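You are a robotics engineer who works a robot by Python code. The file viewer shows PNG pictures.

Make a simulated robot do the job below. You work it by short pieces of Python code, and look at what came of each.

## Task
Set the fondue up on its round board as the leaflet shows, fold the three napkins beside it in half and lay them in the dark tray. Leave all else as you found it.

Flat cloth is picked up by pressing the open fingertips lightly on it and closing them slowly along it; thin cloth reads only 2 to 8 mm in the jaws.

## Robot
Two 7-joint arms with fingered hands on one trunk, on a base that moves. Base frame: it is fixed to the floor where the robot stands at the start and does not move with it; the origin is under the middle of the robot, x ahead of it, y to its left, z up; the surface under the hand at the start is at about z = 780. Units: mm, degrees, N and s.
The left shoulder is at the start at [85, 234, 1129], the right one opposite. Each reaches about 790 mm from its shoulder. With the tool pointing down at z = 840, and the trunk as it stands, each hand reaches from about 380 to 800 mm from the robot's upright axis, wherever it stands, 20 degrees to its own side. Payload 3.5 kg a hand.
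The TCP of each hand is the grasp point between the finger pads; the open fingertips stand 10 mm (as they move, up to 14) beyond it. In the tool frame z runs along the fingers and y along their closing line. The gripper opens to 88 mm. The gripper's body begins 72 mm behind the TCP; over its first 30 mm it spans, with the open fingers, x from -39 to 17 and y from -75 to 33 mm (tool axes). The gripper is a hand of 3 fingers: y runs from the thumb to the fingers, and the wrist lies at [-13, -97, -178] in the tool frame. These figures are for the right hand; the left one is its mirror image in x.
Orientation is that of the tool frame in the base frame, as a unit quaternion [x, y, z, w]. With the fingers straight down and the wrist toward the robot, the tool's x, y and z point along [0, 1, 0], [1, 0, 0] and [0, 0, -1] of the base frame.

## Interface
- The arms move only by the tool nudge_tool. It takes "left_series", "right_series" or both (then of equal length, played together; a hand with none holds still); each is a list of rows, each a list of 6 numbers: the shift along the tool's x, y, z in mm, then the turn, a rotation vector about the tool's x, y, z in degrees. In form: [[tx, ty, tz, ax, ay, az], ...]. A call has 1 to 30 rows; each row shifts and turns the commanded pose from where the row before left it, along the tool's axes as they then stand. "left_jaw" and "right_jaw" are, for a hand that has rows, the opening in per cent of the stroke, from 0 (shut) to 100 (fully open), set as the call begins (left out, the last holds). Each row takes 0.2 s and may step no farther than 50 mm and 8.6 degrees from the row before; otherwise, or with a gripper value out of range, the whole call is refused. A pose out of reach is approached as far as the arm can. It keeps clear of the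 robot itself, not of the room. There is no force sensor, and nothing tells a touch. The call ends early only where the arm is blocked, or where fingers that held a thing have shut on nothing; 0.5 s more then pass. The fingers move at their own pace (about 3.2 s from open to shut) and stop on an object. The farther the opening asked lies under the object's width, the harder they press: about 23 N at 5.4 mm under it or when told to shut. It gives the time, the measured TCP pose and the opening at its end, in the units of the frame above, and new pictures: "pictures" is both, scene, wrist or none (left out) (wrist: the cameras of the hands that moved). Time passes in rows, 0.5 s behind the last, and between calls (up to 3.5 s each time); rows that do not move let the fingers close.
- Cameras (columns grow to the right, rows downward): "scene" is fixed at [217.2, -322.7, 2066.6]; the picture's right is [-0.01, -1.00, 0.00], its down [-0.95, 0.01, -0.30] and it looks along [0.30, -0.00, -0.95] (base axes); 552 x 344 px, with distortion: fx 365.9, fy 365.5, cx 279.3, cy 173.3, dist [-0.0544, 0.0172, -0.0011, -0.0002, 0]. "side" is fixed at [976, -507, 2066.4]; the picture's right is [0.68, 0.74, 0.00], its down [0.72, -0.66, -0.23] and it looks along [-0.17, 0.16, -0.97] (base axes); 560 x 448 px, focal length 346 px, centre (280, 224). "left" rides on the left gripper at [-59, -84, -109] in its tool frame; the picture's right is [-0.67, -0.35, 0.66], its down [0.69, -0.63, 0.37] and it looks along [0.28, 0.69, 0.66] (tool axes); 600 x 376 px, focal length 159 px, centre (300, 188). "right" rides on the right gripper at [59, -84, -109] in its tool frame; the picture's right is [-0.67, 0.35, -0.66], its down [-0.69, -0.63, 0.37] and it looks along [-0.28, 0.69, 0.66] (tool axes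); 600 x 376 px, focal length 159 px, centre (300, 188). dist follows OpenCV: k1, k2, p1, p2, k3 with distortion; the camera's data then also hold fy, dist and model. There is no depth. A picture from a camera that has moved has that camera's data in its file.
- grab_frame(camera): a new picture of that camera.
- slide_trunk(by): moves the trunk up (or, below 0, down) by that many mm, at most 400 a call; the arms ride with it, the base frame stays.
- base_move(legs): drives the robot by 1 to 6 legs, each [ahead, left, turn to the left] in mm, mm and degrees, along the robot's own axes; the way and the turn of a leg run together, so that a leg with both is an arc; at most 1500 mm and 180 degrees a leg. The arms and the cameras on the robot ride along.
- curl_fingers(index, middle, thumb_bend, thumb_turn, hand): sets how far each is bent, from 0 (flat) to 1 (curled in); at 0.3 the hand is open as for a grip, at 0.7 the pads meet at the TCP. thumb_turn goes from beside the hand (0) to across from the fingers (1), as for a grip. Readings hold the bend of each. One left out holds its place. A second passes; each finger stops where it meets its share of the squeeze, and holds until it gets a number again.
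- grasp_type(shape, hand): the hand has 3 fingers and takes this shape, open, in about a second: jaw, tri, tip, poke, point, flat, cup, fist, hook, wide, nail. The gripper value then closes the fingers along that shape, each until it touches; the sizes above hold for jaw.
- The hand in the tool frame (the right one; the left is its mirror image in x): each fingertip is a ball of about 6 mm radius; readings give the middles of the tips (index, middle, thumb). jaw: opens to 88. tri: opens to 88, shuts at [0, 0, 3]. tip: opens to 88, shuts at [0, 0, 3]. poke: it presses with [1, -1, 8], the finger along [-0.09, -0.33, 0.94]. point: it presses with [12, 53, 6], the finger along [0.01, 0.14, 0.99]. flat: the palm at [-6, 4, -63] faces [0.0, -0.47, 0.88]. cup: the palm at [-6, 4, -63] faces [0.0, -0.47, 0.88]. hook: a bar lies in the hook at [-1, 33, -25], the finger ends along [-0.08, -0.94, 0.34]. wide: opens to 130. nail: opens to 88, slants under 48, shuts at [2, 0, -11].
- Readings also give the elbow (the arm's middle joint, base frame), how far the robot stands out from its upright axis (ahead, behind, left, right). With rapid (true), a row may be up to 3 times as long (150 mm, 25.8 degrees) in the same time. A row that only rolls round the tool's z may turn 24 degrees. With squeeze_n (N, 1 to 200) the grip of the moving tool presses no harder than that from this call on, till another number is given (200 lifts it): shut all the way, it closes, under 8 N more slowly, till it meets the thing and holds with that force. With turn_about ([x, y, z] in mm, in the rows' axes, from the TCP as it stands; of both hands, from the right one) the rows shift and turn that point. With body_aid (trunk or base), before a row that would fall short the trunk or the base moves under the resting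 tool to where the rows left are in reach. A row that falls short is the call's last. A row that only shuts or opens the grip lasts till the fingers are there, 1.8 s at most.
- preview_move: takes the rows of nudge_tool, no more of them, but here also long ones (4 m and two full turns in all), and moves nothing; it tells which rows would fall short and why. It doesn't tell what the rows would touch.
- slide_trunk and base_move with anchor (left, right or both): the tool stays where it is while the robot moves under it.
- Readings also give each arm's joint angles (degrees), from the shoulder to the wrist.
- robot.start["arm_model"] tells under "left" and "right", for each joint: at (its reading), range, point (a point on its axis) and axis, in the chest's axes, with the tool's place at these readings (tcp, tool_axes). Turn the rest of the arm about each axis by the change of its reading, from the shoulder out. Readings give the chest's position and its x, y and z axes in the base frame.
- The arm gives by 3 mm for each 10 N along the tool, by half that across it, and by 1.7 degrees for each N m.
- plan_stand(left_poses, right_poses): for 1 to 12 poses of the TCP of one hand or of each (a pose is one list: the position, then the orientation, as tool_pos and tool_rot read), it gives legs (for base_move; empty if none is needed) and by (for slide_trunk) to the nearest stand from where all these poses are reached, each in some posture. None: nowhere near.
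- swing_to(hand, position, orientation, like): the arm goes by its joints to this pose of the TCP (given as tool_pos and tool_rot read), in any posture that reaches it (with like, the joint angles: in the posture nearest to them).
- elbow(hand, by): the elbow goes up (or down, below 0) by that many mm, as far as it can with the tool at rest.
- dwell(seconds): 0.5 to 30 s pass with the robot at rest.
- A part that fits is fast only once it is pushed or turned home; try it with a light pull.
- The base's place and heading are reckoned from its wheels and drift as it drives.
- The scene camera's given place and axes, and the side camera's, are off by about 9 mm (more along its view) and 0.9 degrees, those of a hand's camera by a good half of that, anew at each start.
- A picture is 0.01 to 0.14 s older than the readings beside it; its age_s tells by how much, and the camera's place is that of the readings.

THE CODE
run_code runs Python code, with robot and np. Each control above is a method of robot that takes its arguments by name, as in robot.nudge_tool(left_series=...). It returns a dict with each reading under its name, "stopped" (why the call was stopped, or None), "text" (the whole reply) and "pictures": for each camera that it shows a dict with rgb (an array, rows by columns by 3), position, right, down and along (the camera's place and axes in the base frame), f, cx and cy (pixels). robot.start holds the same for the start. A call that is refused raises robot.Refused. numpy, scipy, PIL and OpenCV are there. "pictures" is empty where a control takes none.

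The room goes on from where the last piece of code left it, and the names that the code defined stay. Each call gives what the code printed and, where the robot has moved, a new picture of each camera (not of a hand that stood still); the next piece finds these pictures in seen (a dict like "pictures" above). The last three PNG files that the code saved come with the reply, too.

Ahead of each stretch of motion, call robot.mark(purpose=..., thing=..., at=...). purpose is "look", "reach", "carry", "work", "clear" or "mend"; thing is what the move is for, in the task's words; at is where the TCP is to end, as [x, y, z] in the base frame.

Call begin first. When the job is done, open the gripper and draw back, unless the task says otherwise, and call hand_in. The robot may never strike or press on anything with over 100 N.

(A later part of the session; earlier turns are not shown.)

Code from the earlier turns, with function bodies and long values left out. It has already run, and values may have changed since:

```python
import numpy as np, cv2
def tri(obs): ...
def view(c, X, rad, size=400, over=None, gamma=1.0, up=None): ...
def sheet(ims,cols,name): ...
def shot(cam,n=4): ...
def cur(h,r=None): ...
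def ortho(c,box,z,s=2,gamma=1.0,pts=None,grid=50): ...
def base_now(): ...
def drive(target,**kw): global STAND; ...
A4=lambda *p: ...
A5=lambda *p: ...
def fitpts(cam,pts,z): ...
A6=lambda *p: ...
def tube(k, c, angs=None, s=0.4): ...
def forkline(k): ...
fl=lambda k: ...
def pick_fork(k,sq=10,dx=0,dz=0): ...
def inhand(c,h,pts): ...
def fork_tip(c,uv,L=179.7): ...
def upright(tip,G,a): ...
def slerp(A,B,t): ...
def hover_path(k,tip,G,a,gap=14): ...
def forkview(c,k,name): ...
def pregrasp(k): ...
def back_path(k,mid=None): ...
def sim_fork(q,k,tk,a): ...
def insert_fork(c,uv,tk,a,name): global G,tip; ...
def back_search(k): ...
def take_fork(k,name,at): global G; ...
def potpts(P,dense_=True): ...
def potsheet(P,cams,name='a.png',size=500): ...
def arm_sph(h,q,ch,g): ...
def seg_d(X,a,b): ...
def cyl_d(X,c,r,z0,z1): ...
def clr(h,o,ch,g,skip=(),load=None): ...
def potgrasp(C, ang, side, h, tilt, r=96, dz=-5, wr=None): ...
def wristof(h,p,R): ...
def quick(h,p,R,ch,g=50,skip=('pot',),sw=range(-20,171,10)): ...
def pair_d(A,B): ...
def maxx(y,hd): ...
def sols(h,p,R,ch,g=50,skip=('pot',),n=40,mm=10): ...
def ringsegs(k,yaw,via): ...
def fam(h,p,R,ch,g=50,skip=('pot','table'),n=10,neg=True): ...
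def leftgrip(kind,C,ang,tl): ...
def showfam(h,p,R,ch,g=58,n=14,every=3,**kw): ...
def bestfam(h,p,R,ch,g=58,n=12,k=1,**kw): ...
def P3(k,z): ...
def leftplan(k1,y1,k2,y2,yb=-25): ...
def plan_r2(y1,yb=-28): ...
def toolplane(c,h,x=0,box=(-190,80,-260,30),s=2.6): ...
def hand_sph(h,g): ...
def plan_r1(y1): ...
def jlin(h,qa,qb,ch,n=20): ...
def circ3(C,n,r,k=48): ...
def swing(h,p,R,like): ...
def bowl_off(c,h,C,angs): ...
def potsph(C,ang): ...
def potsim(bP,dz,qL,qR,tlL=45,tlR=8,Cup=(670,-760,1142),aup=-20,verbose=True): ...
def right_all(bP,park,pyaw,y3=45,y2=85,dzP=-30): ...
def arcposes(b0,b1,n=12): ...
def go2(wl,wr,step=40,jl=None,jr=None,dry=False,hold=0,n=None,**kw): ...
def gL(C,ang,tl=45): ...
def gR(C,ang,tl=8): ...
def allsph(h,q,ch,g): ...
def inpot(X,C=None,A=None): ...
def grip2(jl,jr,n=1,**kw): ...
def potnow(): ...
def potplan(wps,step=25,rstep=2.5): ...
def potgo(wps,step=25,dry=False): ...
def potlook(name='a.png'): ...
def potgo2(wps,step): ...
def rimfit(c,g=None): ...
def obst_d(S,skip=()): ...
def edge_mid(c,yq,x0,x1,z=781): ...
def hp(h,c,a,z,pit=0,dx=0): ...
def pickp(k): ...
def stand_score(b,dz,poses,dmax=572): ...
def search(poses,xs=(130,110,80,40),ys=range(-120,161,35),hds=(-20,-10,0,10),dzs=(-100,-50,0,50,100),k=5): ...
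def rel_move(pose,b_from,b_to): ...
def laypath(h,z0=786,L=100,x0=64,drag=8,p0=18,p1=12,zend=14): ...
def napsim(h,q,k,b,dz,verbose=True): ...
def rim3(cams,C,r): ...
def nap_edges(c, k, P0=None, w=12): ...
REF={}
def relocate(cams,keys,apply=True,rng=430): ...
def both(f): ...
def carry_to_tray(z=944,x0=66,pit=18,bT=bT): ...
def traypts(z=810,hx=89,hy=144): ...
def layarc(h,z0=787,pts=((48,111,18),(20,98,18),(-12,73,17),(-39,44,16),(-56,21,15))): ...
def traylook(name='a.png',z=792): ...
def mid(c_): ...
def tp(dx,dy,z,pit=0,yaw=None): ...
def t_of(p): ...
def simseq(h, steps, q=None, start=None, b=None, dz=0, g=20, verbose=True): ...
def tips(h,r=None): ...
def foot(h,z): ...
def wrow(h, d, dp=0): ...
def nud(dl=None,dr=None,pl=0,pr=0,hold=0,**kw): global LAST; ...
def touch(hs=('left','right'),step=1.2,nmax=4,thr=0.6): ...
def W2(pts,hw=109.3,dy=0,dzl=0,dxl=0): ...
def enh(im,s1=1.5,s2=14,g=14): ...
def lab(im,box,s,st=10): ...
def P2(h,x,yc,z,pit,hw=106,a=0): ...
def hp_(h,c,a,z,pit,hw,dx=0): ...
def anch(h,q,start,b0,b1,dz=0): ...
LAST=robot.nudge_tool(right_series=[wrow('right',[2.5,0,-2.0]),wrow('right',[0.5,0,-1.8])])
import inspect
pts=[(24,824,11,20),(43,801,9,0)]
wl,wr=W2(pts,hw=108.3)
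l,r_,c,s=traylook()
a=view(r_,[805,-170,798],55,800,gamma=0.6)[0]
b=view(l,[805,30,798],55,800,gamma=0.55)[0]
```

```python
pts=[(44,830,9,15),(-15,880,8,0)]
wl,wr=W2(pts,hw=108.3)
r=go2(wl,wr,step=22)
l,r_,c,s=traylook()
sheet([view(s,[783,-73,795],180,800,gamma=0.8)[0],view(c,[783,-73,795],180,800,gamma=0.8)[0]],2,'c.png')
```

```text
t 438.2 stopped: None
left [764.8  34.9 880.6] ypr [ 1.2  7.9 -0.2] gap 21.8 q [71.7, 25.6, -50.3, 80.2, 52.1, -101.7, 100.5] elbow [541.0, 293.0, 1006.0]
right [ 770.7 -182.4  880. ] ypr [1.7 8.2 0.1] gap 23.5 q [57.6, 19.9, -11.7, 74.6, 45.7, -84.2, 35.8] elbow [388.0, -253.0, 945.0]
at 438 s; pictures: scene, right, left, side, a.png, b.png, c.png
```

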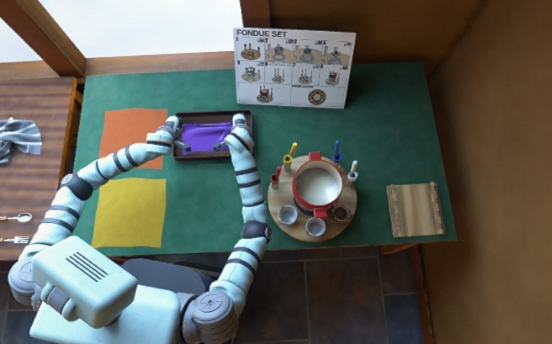

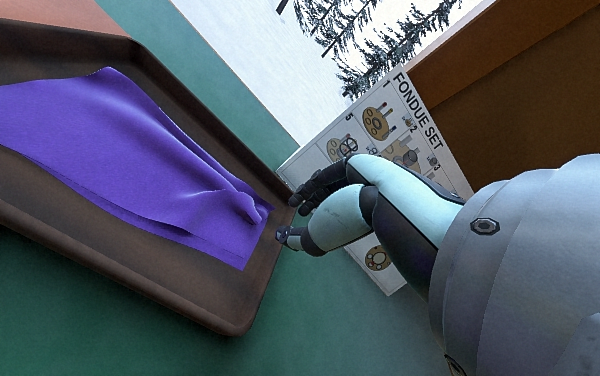

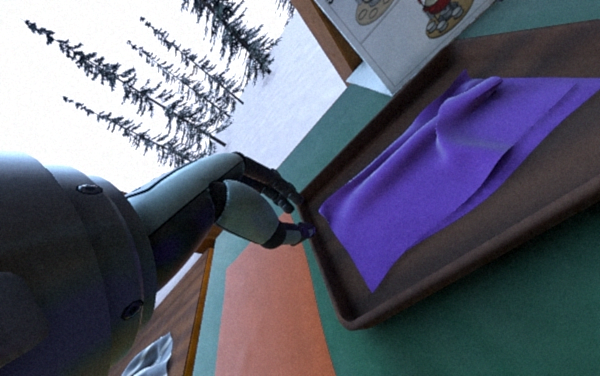

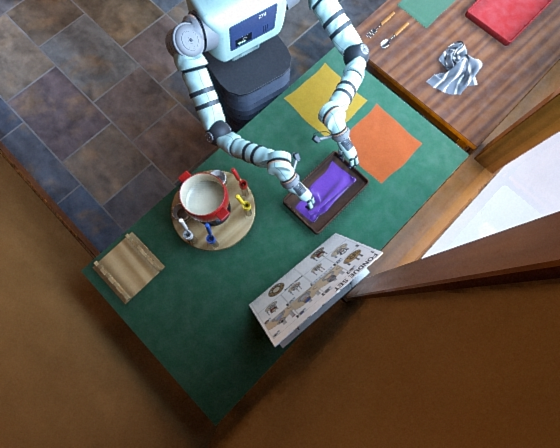

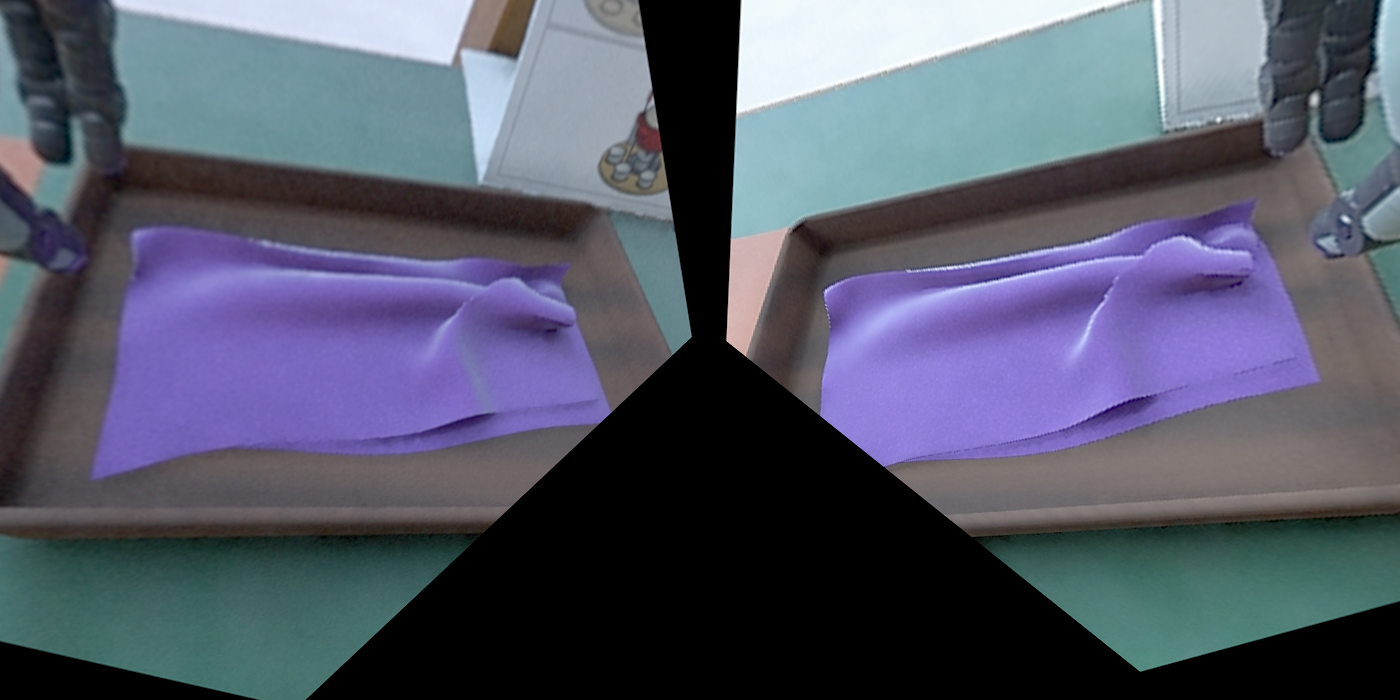

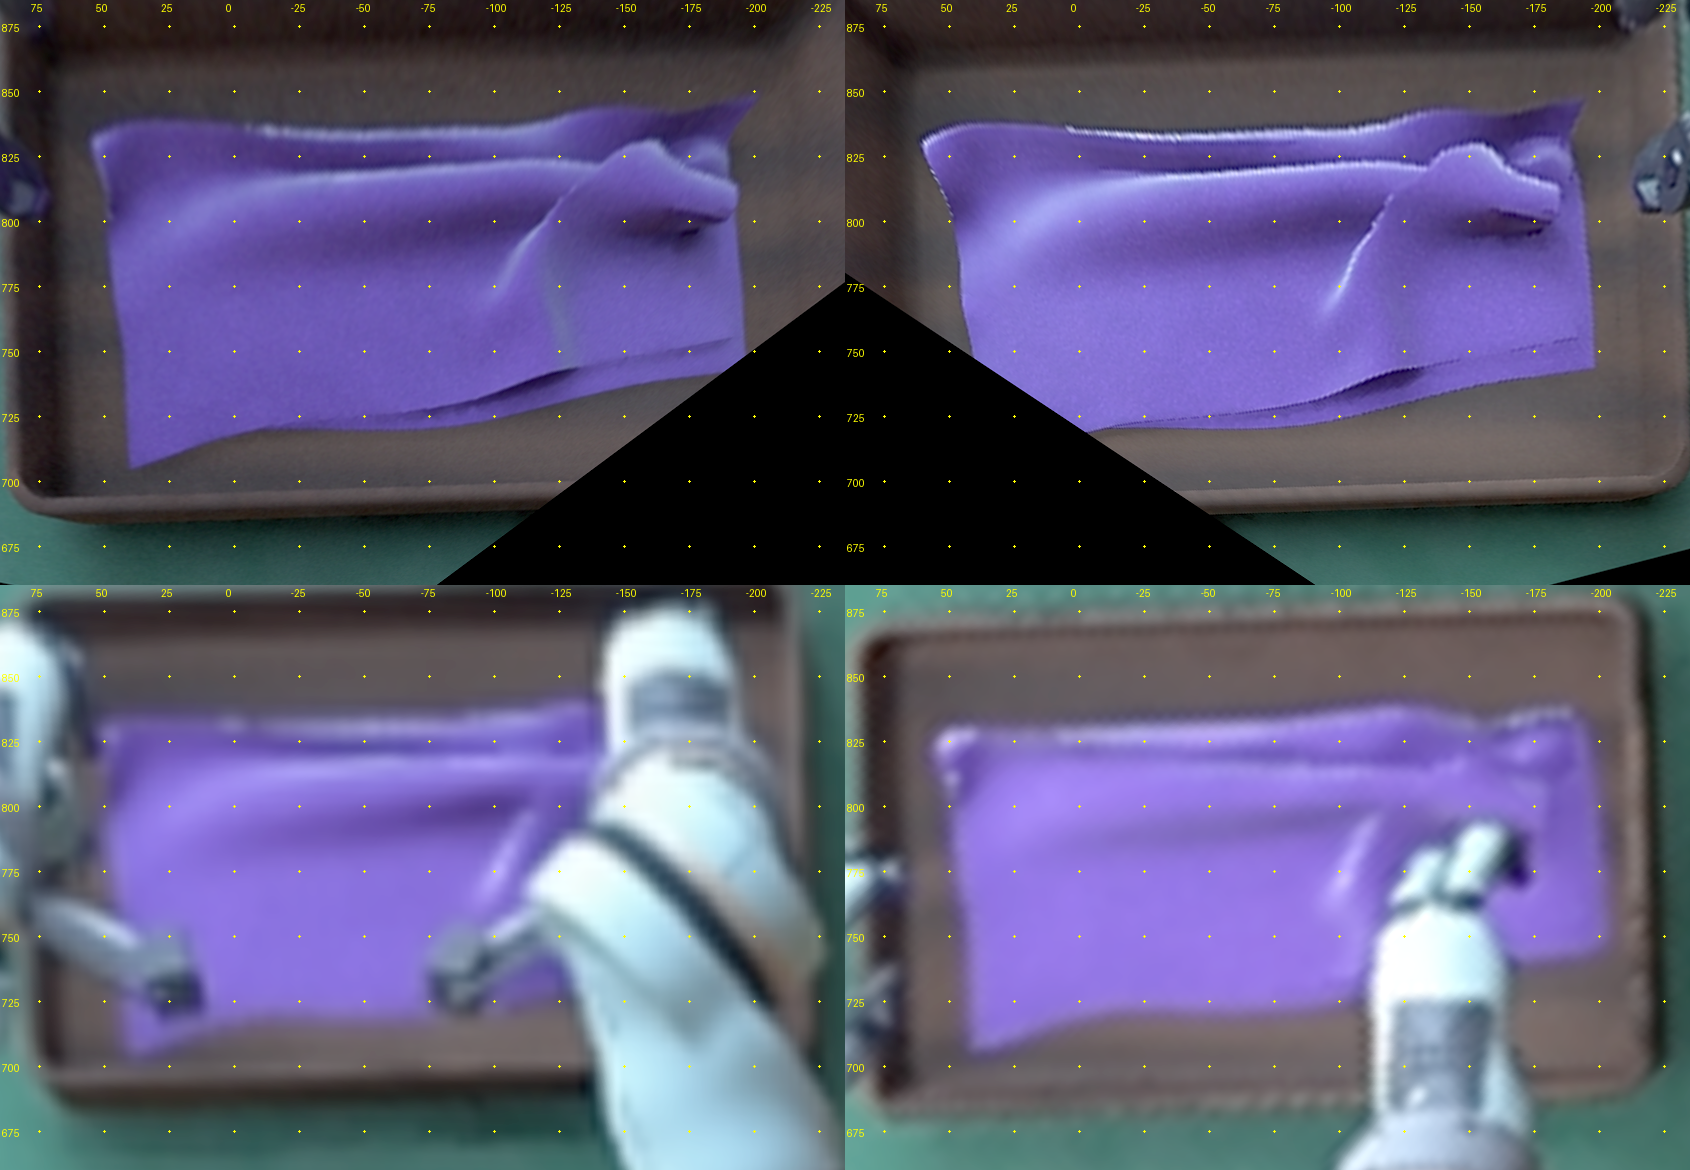

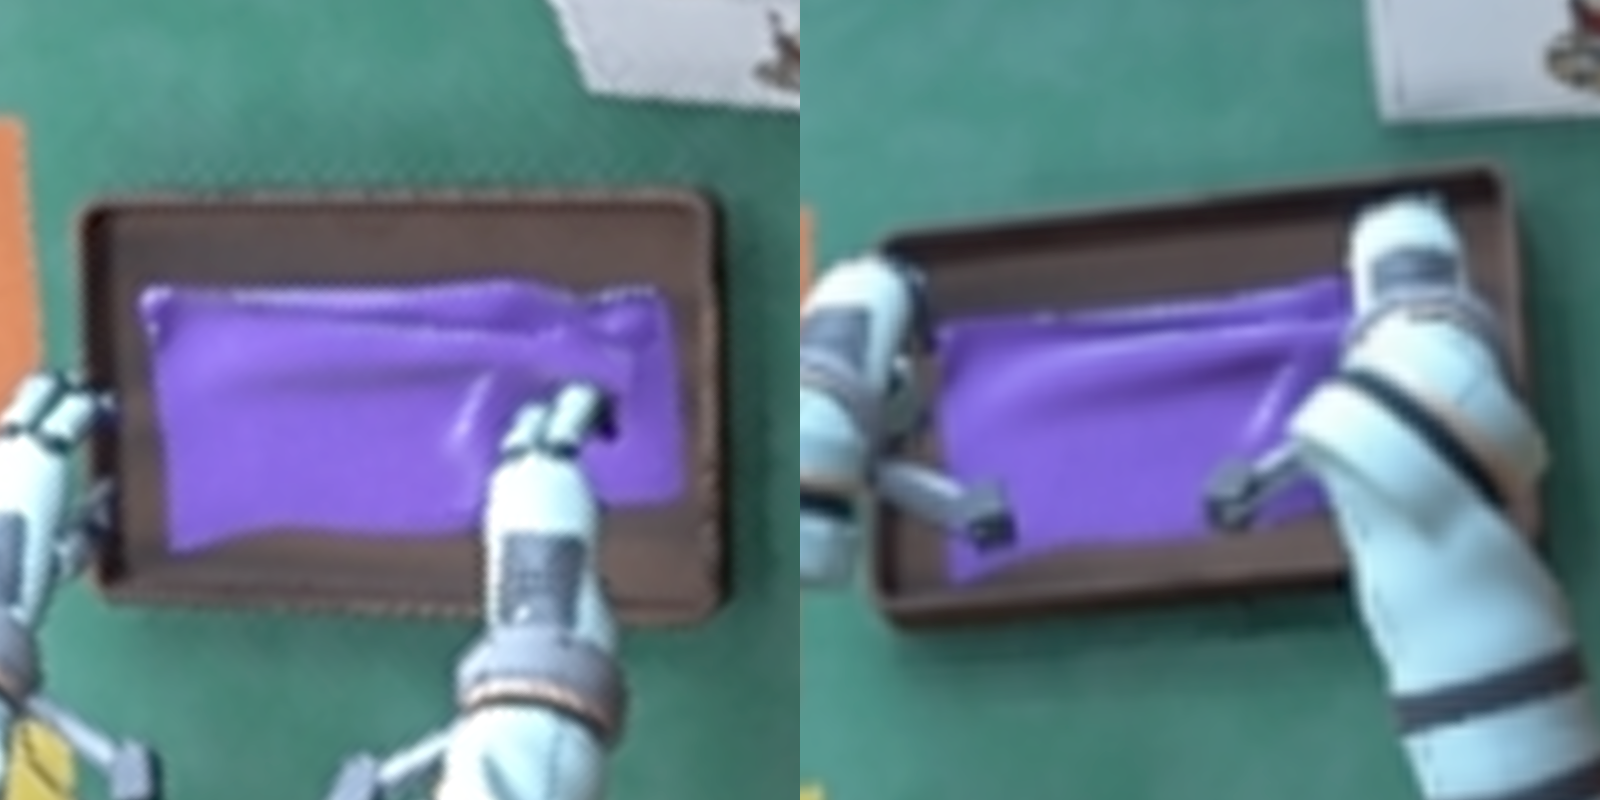

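```python
import cv2
L102_,R102_,C102_,S102_=l,r_,c,s
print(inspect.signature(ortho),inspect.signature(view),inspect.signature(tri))
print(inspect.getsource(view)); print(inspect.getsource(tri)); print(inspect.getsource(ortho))
va=view(l,[800,-150,798],75,850,gamma=0.6); vb=view(r_,[800,-150,798],75,850,gamma=0.6)
sheet([va[0],vb[0]],2,'a.png')
vc=view(l,[770,20,795],85,850,gamma=0.55); vd=view(r_,[770,20,795],85,850,gamma=0.55)
sheet([vc[0],vd[0]],2,'b.png')
```

```text
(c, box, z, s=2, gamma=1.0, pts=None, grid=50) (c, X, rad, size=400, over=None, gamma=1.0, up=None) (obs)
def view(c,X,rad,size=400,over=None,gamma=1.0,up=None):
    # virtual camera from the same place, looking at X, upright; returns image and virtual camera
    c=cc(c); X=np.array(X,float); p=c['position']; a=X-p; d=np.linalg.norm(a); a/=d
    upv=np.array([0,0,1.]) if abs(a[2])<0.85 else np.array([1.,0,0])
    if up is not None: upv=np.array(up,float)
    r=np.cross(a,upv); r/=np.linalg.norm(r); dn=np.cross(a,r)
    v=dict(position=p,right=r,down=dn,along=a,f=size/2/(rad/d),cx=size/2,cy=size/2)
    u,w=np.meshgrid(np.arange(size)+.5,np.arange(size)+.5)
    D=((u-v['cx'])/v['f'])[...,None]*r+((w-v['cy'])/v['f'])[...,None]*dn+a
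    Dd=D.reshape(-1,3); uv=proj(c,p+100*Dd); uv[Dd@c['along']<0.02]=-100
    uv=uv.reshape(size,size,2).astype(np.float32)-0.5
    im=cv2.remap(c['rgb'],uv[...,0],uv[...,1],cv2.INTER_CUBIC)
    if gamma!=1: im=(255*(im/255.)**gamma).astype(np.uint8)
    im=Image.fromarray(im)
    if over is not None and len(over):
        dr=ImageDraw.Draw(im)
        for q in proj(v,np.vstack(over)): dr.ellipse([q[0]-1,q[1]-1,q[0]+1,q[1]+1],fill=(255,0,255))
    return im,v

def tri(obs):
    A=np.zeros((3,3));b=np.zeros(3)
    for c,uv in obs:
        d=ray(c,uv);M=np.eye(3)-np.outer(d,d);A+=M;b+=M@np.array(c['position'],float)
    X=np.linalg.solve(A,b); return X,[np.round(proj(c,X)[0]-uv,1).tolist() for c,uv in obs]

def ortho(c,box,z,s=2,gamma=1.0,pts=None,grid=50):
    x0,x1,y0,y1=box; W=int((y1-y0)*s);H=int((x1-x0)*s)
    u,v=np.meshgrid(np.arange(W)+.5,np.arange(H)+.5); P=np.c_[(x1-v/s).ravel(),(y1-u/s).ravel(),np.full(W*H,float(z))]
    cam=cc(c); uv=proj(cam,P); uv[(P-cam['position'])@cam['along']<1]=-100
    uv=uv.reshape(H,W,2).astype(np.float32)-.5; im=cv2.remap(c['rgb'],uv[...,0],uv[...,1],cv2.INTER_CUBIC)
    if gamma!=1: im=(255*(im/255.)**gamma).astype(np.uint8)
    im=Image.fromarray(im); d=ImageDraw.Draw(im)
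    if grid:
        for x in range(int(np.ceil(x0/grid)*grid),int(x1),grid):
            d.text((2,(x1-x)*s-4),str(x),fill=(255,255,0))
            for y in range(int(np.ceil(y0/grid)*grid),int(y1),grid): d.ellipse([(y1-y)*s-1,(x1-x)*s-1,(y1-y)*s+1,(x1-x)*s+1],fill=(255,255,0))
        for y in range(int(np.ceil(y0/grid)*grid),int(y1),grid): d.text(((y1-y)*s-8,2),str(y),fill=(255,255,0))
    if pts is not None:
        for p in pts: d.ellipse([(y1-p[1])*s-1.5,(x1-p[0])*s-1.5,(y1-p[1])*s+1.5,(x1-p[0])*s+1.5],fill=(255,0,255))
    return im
at 438 s; pictures: a.png, b.png
```

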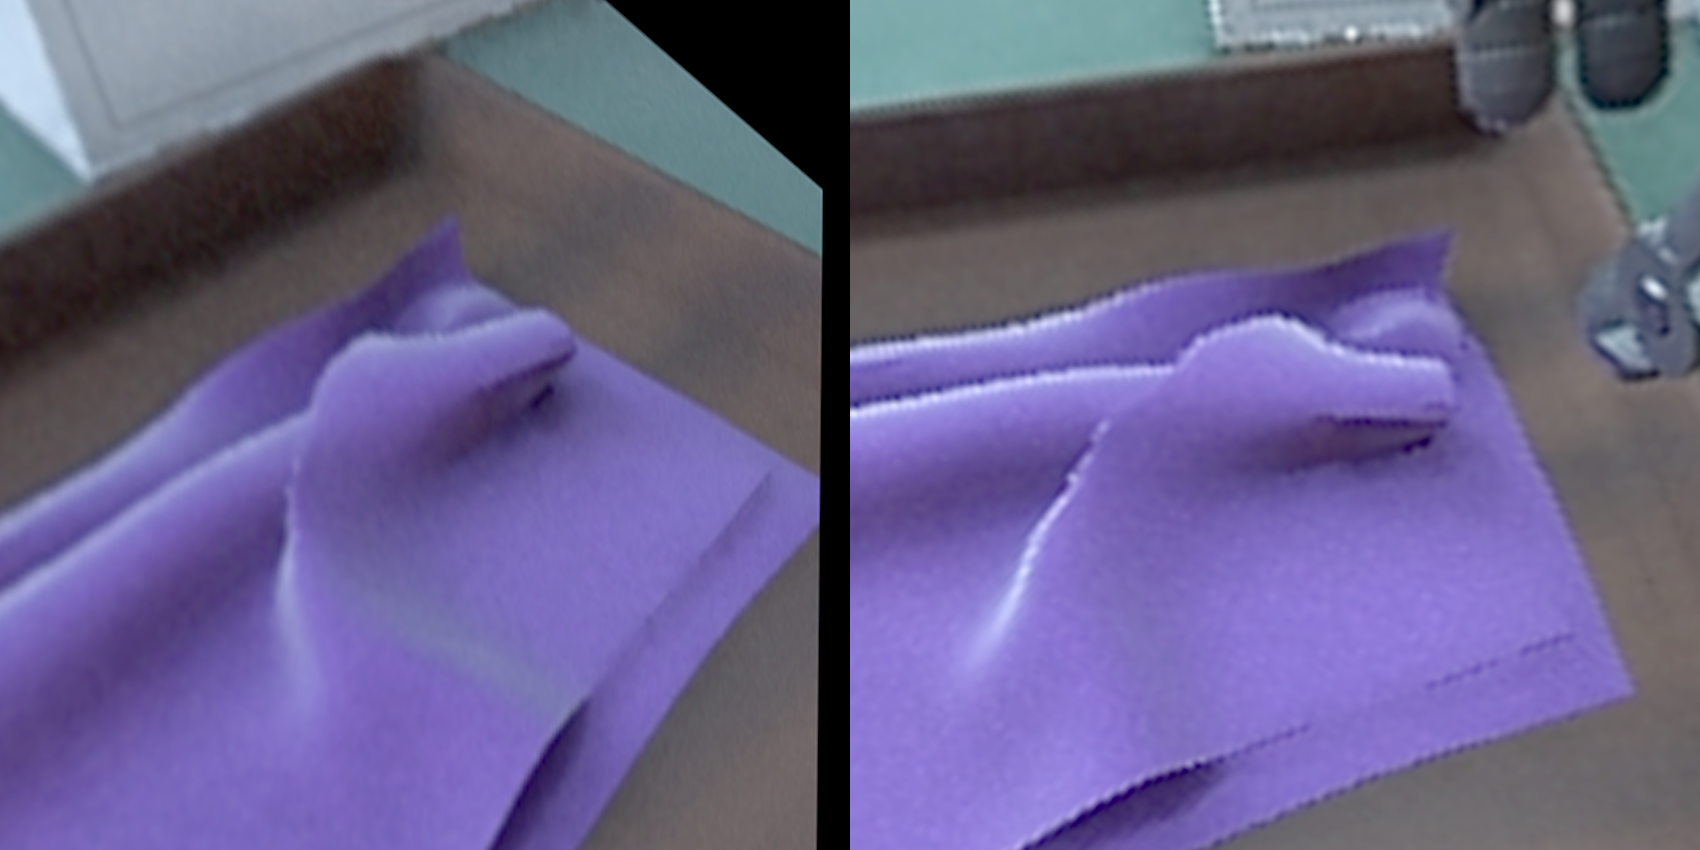

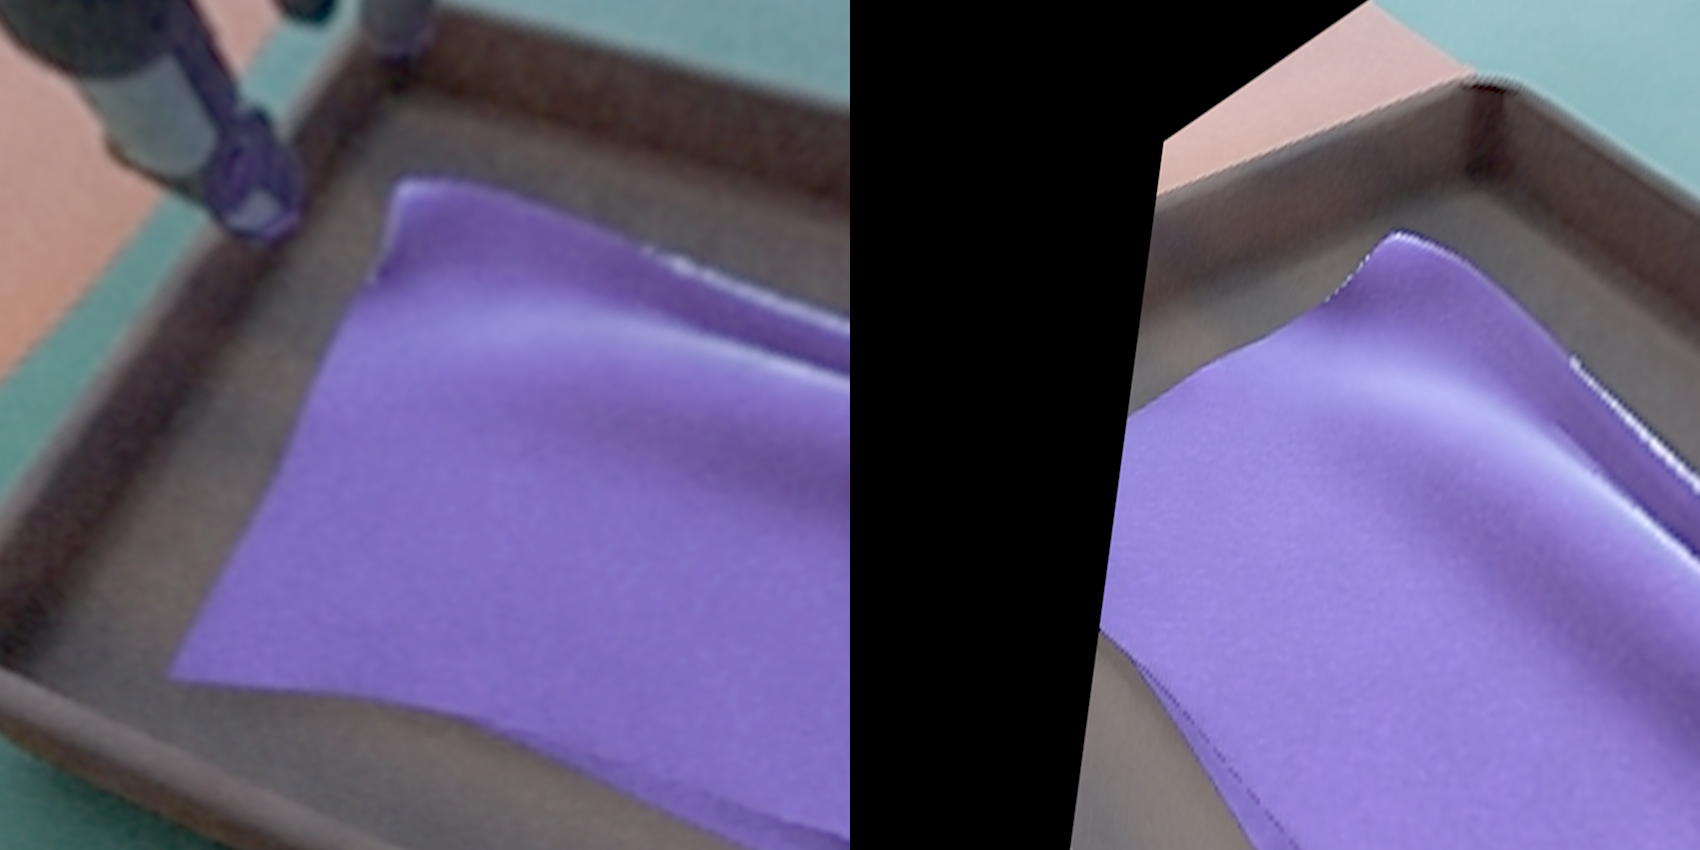

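```python
def T(pa,pb,A=va,B=vb):
    X,e=tri([(A[1],np.array(pa,float)),(B[1],np.array(pb,float)-[850,0])]); return X.round(1),e
print('fold tip',T((452,214),(1453,230)))
print('pleat lip',T((577,348),(1452,420)))
print('pleat top edge',T((545,310),(1445,362)))
print('pleat base',T((545,400),(1433,440)))
print('pleat peak',T((360,337),(1272,318)))
print('top corner',T((768,472),(1573,635)))
print('left fold tip',T((405,180),(1398,233),vc,vd))
m=[]
for k in (l,r_):
    im=np.array(ortho(k,(660,885,-235,90),792,2,1,grid=0)).astype(int)
    m.append((im[...,2]-im[...,1]>30)&(im[...,0]>im[...,1]))
M=(m[0]|m[1]).astype(np.uint8); M=cv2.morphologyEx(M,cv2.MORPH_OPEN,np.ones((3,3)))
n,labs,st,_=cv2.connectedComponentsWithStats(M); i=1+np.argmax(st[1:,4]); print('area',st[i,4]/4, 'hull',cv2.contourArea(cv2.convexHull(np.argwhere(labs==i).astype(np.int32)))/4, 250*250)
```

```text
fold tip (array([ 836.8, -190.8,  803.3]), [[1.7, 2.4], [-0.6, -3.0]])
pleat lip (array([ 791.6, -179.2,  804.4]), [[-0.0, -0.0], [0.0, 0.0]])
pleat top edge (array([ 801.3, -180.2,  807.3]), [[-1.7, -2.2], [0.6, 2.8]])
pleat base (array([ 799.2, -179.8,  786.4]), [[-1.8, -2.2], [0.7, 2.8]])
pleat peak (array([ 820.4, -152.8,  803.3]), [[1.3, 1.8], [-0.5, -2.2]])
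top corner (array([ 755.6, -192.1,  790.9]), [[0.9, 0.9], [-0.4, -1.3]])
left fold tip (array([821.7,  48.9, 803.4]), [[-0.5, 2.4], [1.3, -2.0]])
area 27754.0 hull 30637.125 62500
at 438 s; pictures: none, as the robot has not moved
```

```python
print({k:v for k,v in LAST.items() if 'stand' in k or 'ahead' in k or 'out' in k})
print(LAST['text'])
sheet([ortho(s,(200,1000,-250,700),780,1.0,0.9,grid=100),ortho(c,(200,1000,-250,700),780,1.0,0.9,grid=100)],2,'a.png')
```

```text
{"left joints allow a turn about the tool's z of": [110.0, -70.0], "right joints allow a turn about the tool's z of": [90.0, -70.0], 'stands out': [740.0, 250.0, 350.0, 360.0]}
time: 438.2
left_tool_pos: [780.2, 17.3, 880.6]
left_tool_rot: [0.709, 0.702, 0.047, 0.05]
left_finger_gap: 21.8
left_shape: jaw
left_bend: [0.6, 0.6, 0.6, 1.0]
left_fingertips: [[-5.1, 17.1, 3.5], [9.6, 17.3, 2.9], [-0.1, -18.8, 2.1]]
left_joint angles: [71.7, 25.6, -50.3, 80.2, 52.1, -101.7, 100.5]
left_elbow: [541.0, 293.0, 1006.0]
right_tool_pos: [779.2, -200.1, 880.0]
right_tool_rot: [0.706, 0.705, 0.051, 0.05]
right_finger_gap: 23.5
right_shape: jaw
right_bend: [0.6, 0.6, 0.6, 1.0]
right_fingertips: [[5.0, 17.9, 3.6], [-8.7, 17.2, 3.0], [-0.6, -17.2, 2.4]]
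right_joint angles: [57.6, 19.9, -11.7, 74.6, 45.7, -84.2, 35.8]
right_elbow: [388.0, -253.0, 945.0]
left joints allow a turn about the tool's z of: [110.0, -70.0]
right joints allow a turn about the tool's z of: [90.0, -70.0]
trunk travel left (down, up): [-197.0, 257.0]
robot x, y, heading: [131.5, 96.3, -12.0]
stands out: [740.0, 250.0, 350.0, 360.0]
chest position: [158.4, 88.2, 1119.0]
chest axes: [[0.9622, -0.2056, -0.1784], [0.2091, 0.9779, 0.0003], [0.1744, -0.0376, 0.984]]
at 438 s; pictures: a.png
```

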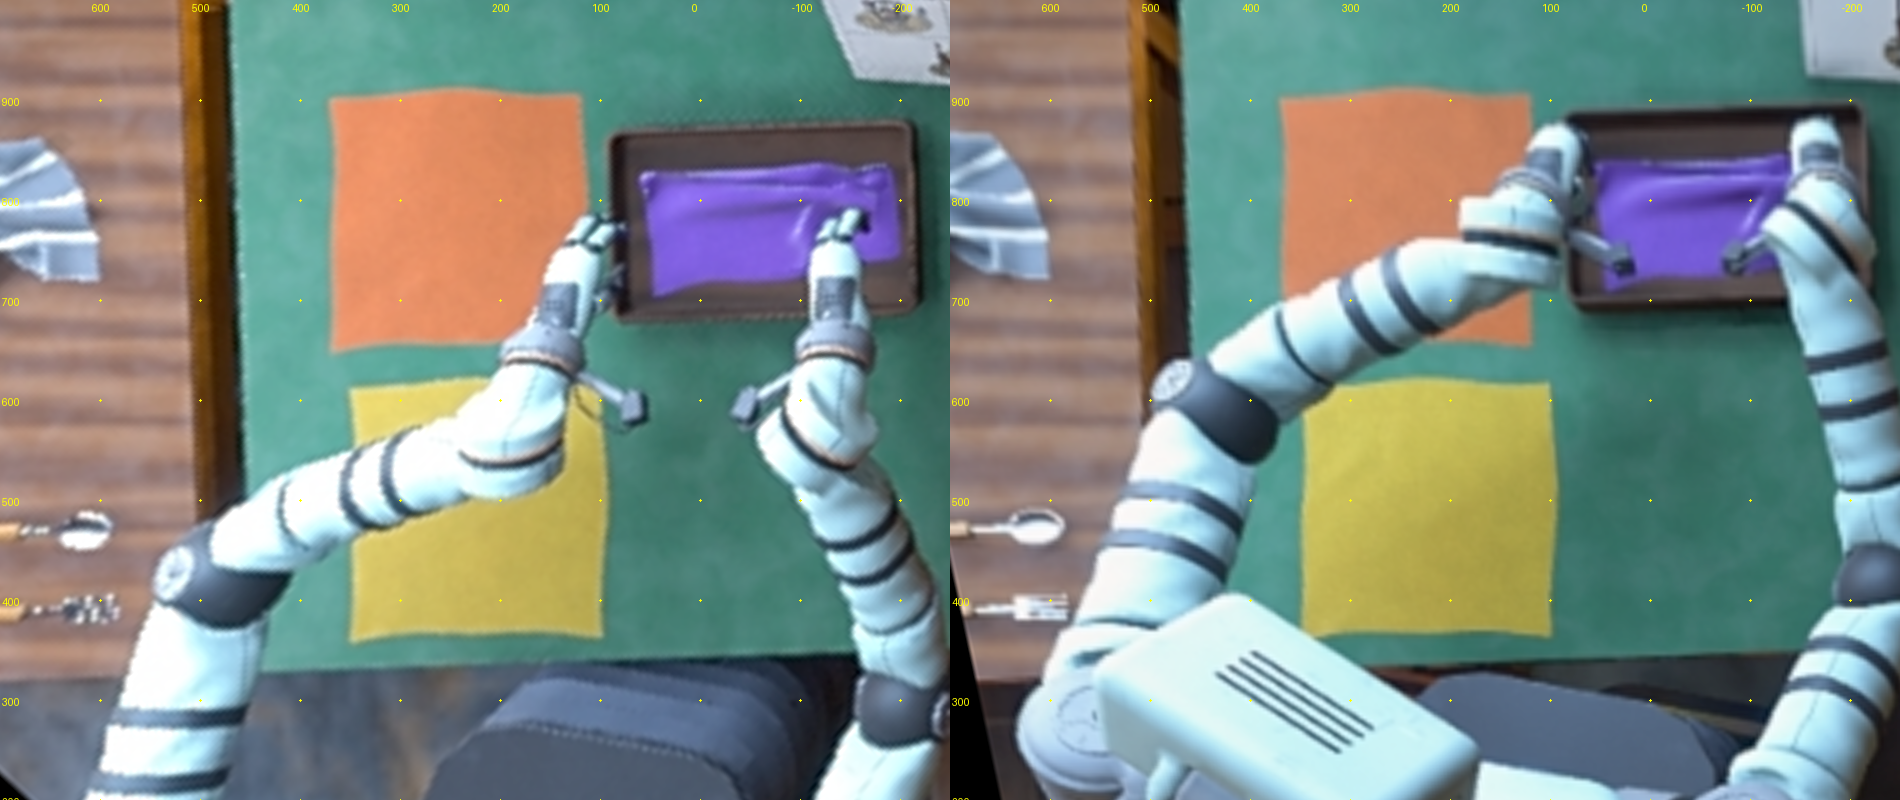

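```python
YC=(489.3,219.8); YA=0.6
bT=(112,88,-10)
for bY in [(-30,290,-7),(-60,260,-5),(-40,220,-2)]:
    print(bY)
    for h in ('left','right'):
        lift=hp_(h,YC,YA,922,12,112)
        arr=rel_move(lift,np.array(bY,float),np.array(bT,float))
        lay=W2([(-132,900,12,30),(-85,893,12,20),(-45,868,12,20),(-8,850,12,20),(43,815,9,0)],hw=112)[0 if h=='left' else 1]
        simseq(h,[('drive','base',bY),('down',[hp_(h,YC,YA,830,0.8,112)+(30,),hp_(h,YC,YA,788,0.8,112)]),('lift',[lift]),('drive','base',bT),('lay',lay)])
```

```text
(-30, 290, -7)
   drive tcp [623. 268. 881.] {'fred': 278, 'board': 310, 'fyel': 316, 'pot': 356}
   down q [50, 37, -53, 111, 53, -109, 110] elb [298, 619, 938] | elb min z 937 y 529..619 | marg [99, 49, 94, 31, 103, 47, 60] | min|j6| 102 d 385..499 {'fred': 478, 'board': 487, 'fyel': 533, 'pot': 546}
   lift q [58, 38, -44, 125, 67, -135, 121] elb [324, 611, 971] | elb min z 939 y 611..620 | marg [112, 60, 95, 19, 97, 29, 51] | min|j6| 110 d 340..390 {'board': 551, 'fred': 569, 'pot': 628, 'fyel': 635}
   drive tcp [632. 103. 922.] {'fred': 317, 'board': 356, 'pot': 392, 'fyel': 377}
   lay q [75, 22, -59, 57, 44, -76, 91] elb [515, 274, 1012] | elb min z 965 y 274..382 | marg [95, 45, 88, 21, 98, 28, 47] | min|j6| 75 d 347..562 {'fred': 242, 'board': 273, 'fyel': 292, 'pot': 315}
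   drive tcp [641.  51. 880.] {'fred': 56, 'board': 109, 'fyel': 111, 'pot': 123}
   down q [33, 14, -19, 105, 39, -102, 56] elb [151, -18, 852] | elb min z 852 y -33..-10 | marg [99, 35, 128, 37, 118, 53, 114] | min|j6| 85 d 405..513 {'fred': 273, 'board': 293, 'fyel': 334, 'pot': 339}
   lift q [40, 10, -12, 120, 45, -121, 61] elb [185, 0, 869] | elb min z 852 y -17..0 | marg [99, 33, 128, 24, 119, 43, 111] | min|j6| 103 d 357..410 {'board': 348, 'fred': 372, 'pot': 422, 'stand': 432}
   drive tcp [ 622. -121.  922.] {'board': 110, 'fred': 119, 'pot': 177, 'fyel': 181}
   lay q [68, 15, -15, 41, 39, -56, 21] elb [415, -215, 984] | elb min z 869 y -265..-214 | marg [102, 35, 132, 25, 114, 45, 112] | min|j6| 56 d 360..587 {'fred': 30, 'board': 76, 'leaflet': 79, 'fyel': 83}
(-60, 260, -5)
   drive tcp [593. 261. 881.] {'fred': 276, 'board': 308, 'fyel': 314, 'pot': 354}
   down q [52, 39, -52, 105, 52, -101, 101] elb [262, 606, 950] | elb min z 949 y 513..607 | marg [99, 50, 95, 36, 105, 56, 69] | min|j6| 100 d 407..499 {'fred': 472, 'board': 479, 'fyel': 531, 'pot': 539}
   lift q [59, 42, -44, 120, 63, -121, 111] elb [285, 611, 989] | elb min z 951 y 607..612 | marg [111, 62, 96, 24, 101, 43, 61] | min|j6| 101 d 362..412 {'board': 551, 'fred': 569, 'pot': 628, 'fyel': 635}
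   drive tcp [664. 112. 922.] {'fred': 326, 'board': 367, 'pot': 404, 'fyel': 381}
   lay q [75, 22, -59, 57, 44, -76, 91] elb [515, 274, 1012] | elb min z 969 y 274..399 | marg [95, 45, 88, 25, 102, 32, 49] | min|j6| 75 d 365..562 {'fred': 242, 'board': 273, 'fyel': 292, 'pot': 316}
   drive tcp [619.  45. 880.] {'fred': 55, 'board': 109, 'fyel': 110, 'pot': 121}
   down q [37, 12, -20, 98, 36, -101, 57] elb [151, -28, 861] | elb min z 861 y -53..-21 | marg [103, 34, 127, 43, 118, 55, 113] | min|j6| 85 d 430..514 {'fred': 268, 'board': 288, 'fyel': 332, 'pot': 332}
   lift q [44, 9, -13, 114, 41, -118, 61] elb [180, -12, 878] | elb min z 861 y -27..-11 | marg [104, 32, 128, 30, 123, 46, 111] | min|j6| 101 d 383..434 {'board': 343, 'fred': 372, 'pot': 418, 'stand': 427}
   drive tcp [ 647. -112.  922.] {'board': 108, 'fred': 128, 'pot': 177, 'stand': 403, 'fyel': 184}
   lay q [68, 15, -15, 41, 39, -56, 21] elb [415, -214, 984] | elb min z 877 y -264..-210 | marg [102, 33, 132, 30, 115, 48, 112] | min|j6| 56 d 383..587 {'fred': 30, 'board': 76, 'leaflet': 79, 'fyel': 83}
(-40, 220, -2)
   drive tcp [613. 255. 881.] {'fred': 275, 'board': 307, 'fyel': 313, 'pot': 353}
   down q [50, 43, -51, 110, 52, -99, 99] elb [252, 601, 951] | elb min z 950 y 493..602 | marg [99, 50, 96, 32, 104, 57, 70] | min|j6| 98 d 388..498 {'fred': 458, 'board': 467, 'fyel': 514, 'pot': 526}
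   lift q [57, 47, -44, 124, 63, -118, 108] elb [275, 609, 992] | elb min z 952 y 602..609 | marg [113, 66, 96, 20, 101, 46, 64] | min|j6| 99 d 341..393 {'board': 551, 'fred': 569, 'pot': 627, 'fyel': 635}
   drive tcp [651. 125. 922.] {'fred': 348, 'board': 385, 'pot': 424, 'fyel': 404}
   lay q [75, 22, -60, 57, 45, -76, 91] elb [515, 274, 1013] | elb min z 971 y 274..420 | marg [95, 45, 87, 20, 101, 32, 48] | min|j6| 75 d 345..562 {'fred': 242, 'board': 273, 'fyel': 292, 'pot': 316}
   drive tcp [649.  41. 880.] {'fred': 52, 'board': 105, 'fyel': 108, 'pot': 118}
   down q [34, 10, -22, 104, 33, -106, 63] elb [168, -47, 850] | elb min z 849 y -77..-35 | marg [100, 30, 125, 38, 118, 50, 108] | min|j6| 85 d 408..513 {'fred': 248, 'board': 255, 'pot': 305, 'fyel': 311}
   lift q [41, 4, -15, 119, 37, -124, 66] elb [198, -17, 867] | elb min z 849 y -46..-17 | marg [100, 27, 126, 25, 127, 40, 106] | min|j6| 107 d 362..413 {'board': 325, 'fred': 372, 'pot': 403, 'stand': 412}
   drive tcp [622. -97. 922.] {'board': 131, 'fred': 149, 'pot': 206, 'stand': 318, 'fyel': 206}
   lay q [68, 15, -14, 41, 38, -56, 21] elb [415, -214, 984] | elb min z 866 y -262..-187 | marg [102, 29, 133, 26, 115, 41, 108] | min|j6| 56 d 363..587 {'fred': 30, 'leaflet': 72, 'board': 76, 'fyel': 83}
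at 438 s; pictures: none, as the robot has not moved
```

```python
bY=(-60,280,-6)
robot.mark(purpose='reach',thing='yellow napkin',at=[489.3,219.8,788])
r=drive(bY)
wl=[hp_('left',YC,YA,835,0.8,113)]; wr=[hp_('right',YC,YA,835,0.8,113)]
r=go2(wl,wr,step=32,jl=37,jr=37)
l=shot('left',2); r_=shot('right',2); c=shot('scene',4); s=shot('side',4)
print(REF.keys())
x=relocate([l,r_],[k for k in REF if k[0] in 'yo'],apply=False)
```

```text
t 440.6 stopped: None
left [592.2 270.3 880.1] ypr [ 5.3  7.8 -0.2] gap 21.8 q [71.7, 25.6, -50.3, 80.2, 52.0, -101.6, 100.4] elbow [357.0, 517.0, 1006.0]
right [612.9  53.6 879.5] ypr [5.5 8.1 0.1] gap 23.5 q [57.7, 19.8, -11.7, 74.5, 45.7, -84.1, 35.8] elbow [242.0, -38.0, 946.0]
base [-38.7, 291.1, -8.3] [-62.3 282.8  -6.5]
t 442.4 stopped: None
left [487.9 333.2 834.8] ypr [ 0.7  1.  -0.2] gap 36.0 q [56.0, 38.1, -48.8, 108.2, 60.2, -111.0, 106.4] elbow [318.0, 607.0, 963.0]
right [490.3 107.3 835.1] ypr [0.7 0.8 0.3] gap 37.7 q [40.8, 11.6, -14.6, 101.6, 43.1, -109.6, 56.7] elbow [175.0, -8.0, 871.0]
dict_keys(['purple', 'yellow', 'orange'])
shift [0.47 2.28 0.11 1.02] 90 res 0.3
   right 68 [ 0.1 -0.2 -0. ]
   left 22 [-0.2  0.4 -0.2]
at 442 s; pictures: scene, right, left, side
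```

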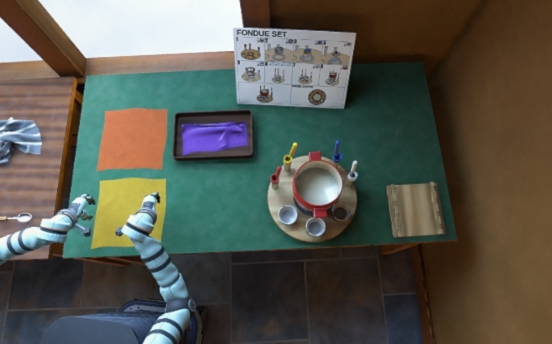

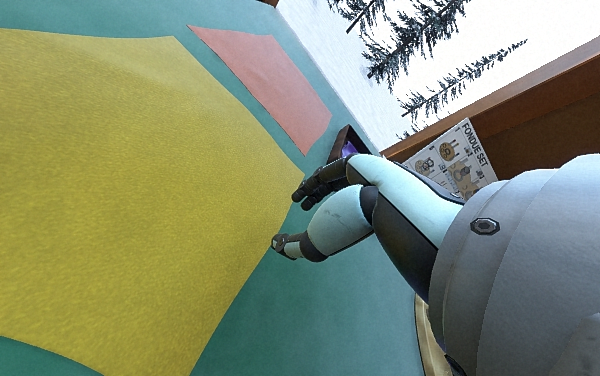

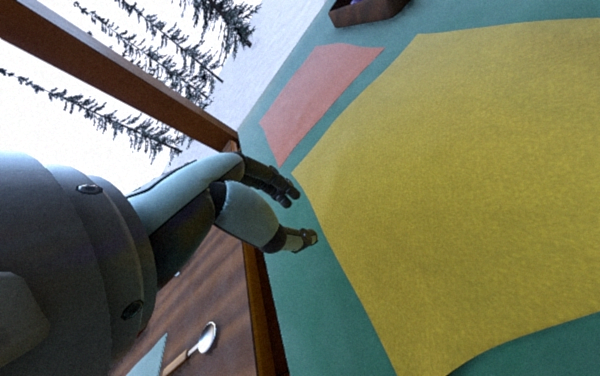

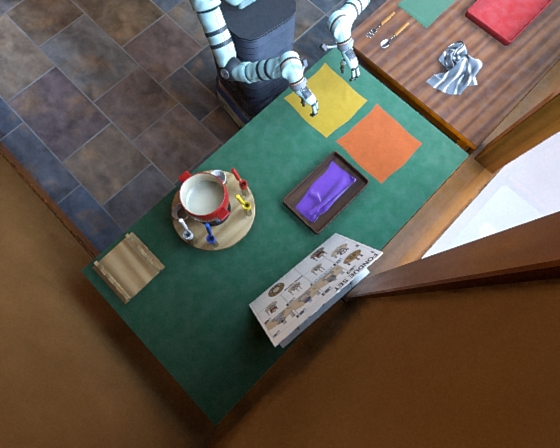

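```python
x=relocate([l,r_],['yellow','orange'],apply=True)
l=shot('left',2); r_=shot('right',2)
print(cur('left')[0],cur('right')[0])
pts=np.vstack([foot('left',781),foot('right',781)])
sheet([ortho(k,(345,640,70,370),781,2.6,0.9,pts=pts,grid=25) for k in (l,r_,c,s)],2,'a.png')
P=np.array([p for p,n in REF['yellow']]); N=np.array([n for p,n in REF['yellow']])
for nm,m in [('left',N[:,1]>0.7),('right',N[:,1]<-0.7),('far',N[:,0]>0.7),('near',N[:,0]<-0.7)]: print(nm,P[m][:,:2].round(1).tolist())
print(tips('left'),tips('right'))
```

```text
shift [0.47 2.28 0.11 1.02] 90 res 0.3
   right 68 [ 0.1 -0.2 -0. ]
   left 22 [-0.2  0.4 -0.2]
[488.30289893 336.49497885 834.8       ] [491.13515872 110.66382886 835.1       ]
left [[598.0, 348.2], [587.1, 346.9], [576.1, 345.9], [565.1, 345.4], [554.1, 344.9], [543.1, 344.6], [532.1, 344.6], [521.1, 345.3], [510.1, 346.0], [499.1, 346.6], [488.0, 347.6], [477.0, 347.9], [466.0, 347.8], [455.0, 347.5], [444.0, 347.4], [433.0, 347.3], [422.1, 346.9], [411.1, 346.6], [400.1, 346.7], [389.0, 347.5], [378.0, 347.7]]
right [[380.6, 98.3], [391.6, 98.9], [402.6, 98.6], [413.6, 98.0], [424.6, 98.0], [435.6, 96.7], [446.6, 95.7], [457.6, 94.8], [468.6, 93.7], [479.7, 92.4], [490.7, 92.3], [501.7, 91.9], [512.7, 92.0], [523.7, 92.5], [534.6, 93.5], [545.6, 94.4], [556.6, 95.4], [567.6, 96.4], [578.6, 97.4], [589.6, 98.0], [600.6, 98.8]]
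far [[615.9, 113.3], [615.6, 124.3], [615.5, 135.3], [615.6, 146.3], [616.1, 157.3], [616.8, 168.3], [618.6, 179.3], [619.8, 190.3], [620.9, 201.3], [621.7, 212.4], [622.4, 223.4], [621.8, 234.4], [620.8, 245.3], [619.9, 256.3], [618.2, 267.3], [617.1, 278.3], [615.6, 289.3], [614.8, 300.3], [614.2, 311.3], [613.6, 322.3], [612.8, 333.3]]
near [[361.7, 330.7], [364.1, 319.7], [365.7, 308.7], [366.7, 297.8], [367.5, 286.8], [367.8, 275.8], [367.5, 264.8], [367.2, 253.8], [367.0, 242.8], [366.2, 231.7], [366.3, 220.7], [366.7, 209.7], [367.3, 198.8], [368.2, 187.8], [368.4, 176.8], [368.6, 165.8], [368.5, 154.8], [367.5, 143.8], [366.2, 132.7], [365.1, 121.7], [363.7, 110.7]]
[[512.33812652 331.80936774 830.92019543]
 [512.92569759 345.62255797 832.39685919]
 [463.54618943 335.65407676 832.58004101]] [[515.11160989 115.90786139 832.06686436]
 [515.40582577 101.30901003 832.28360421]
 [466.58021351 109.74534862 832.45027174]]
at 442 s; pictures: a.png
```

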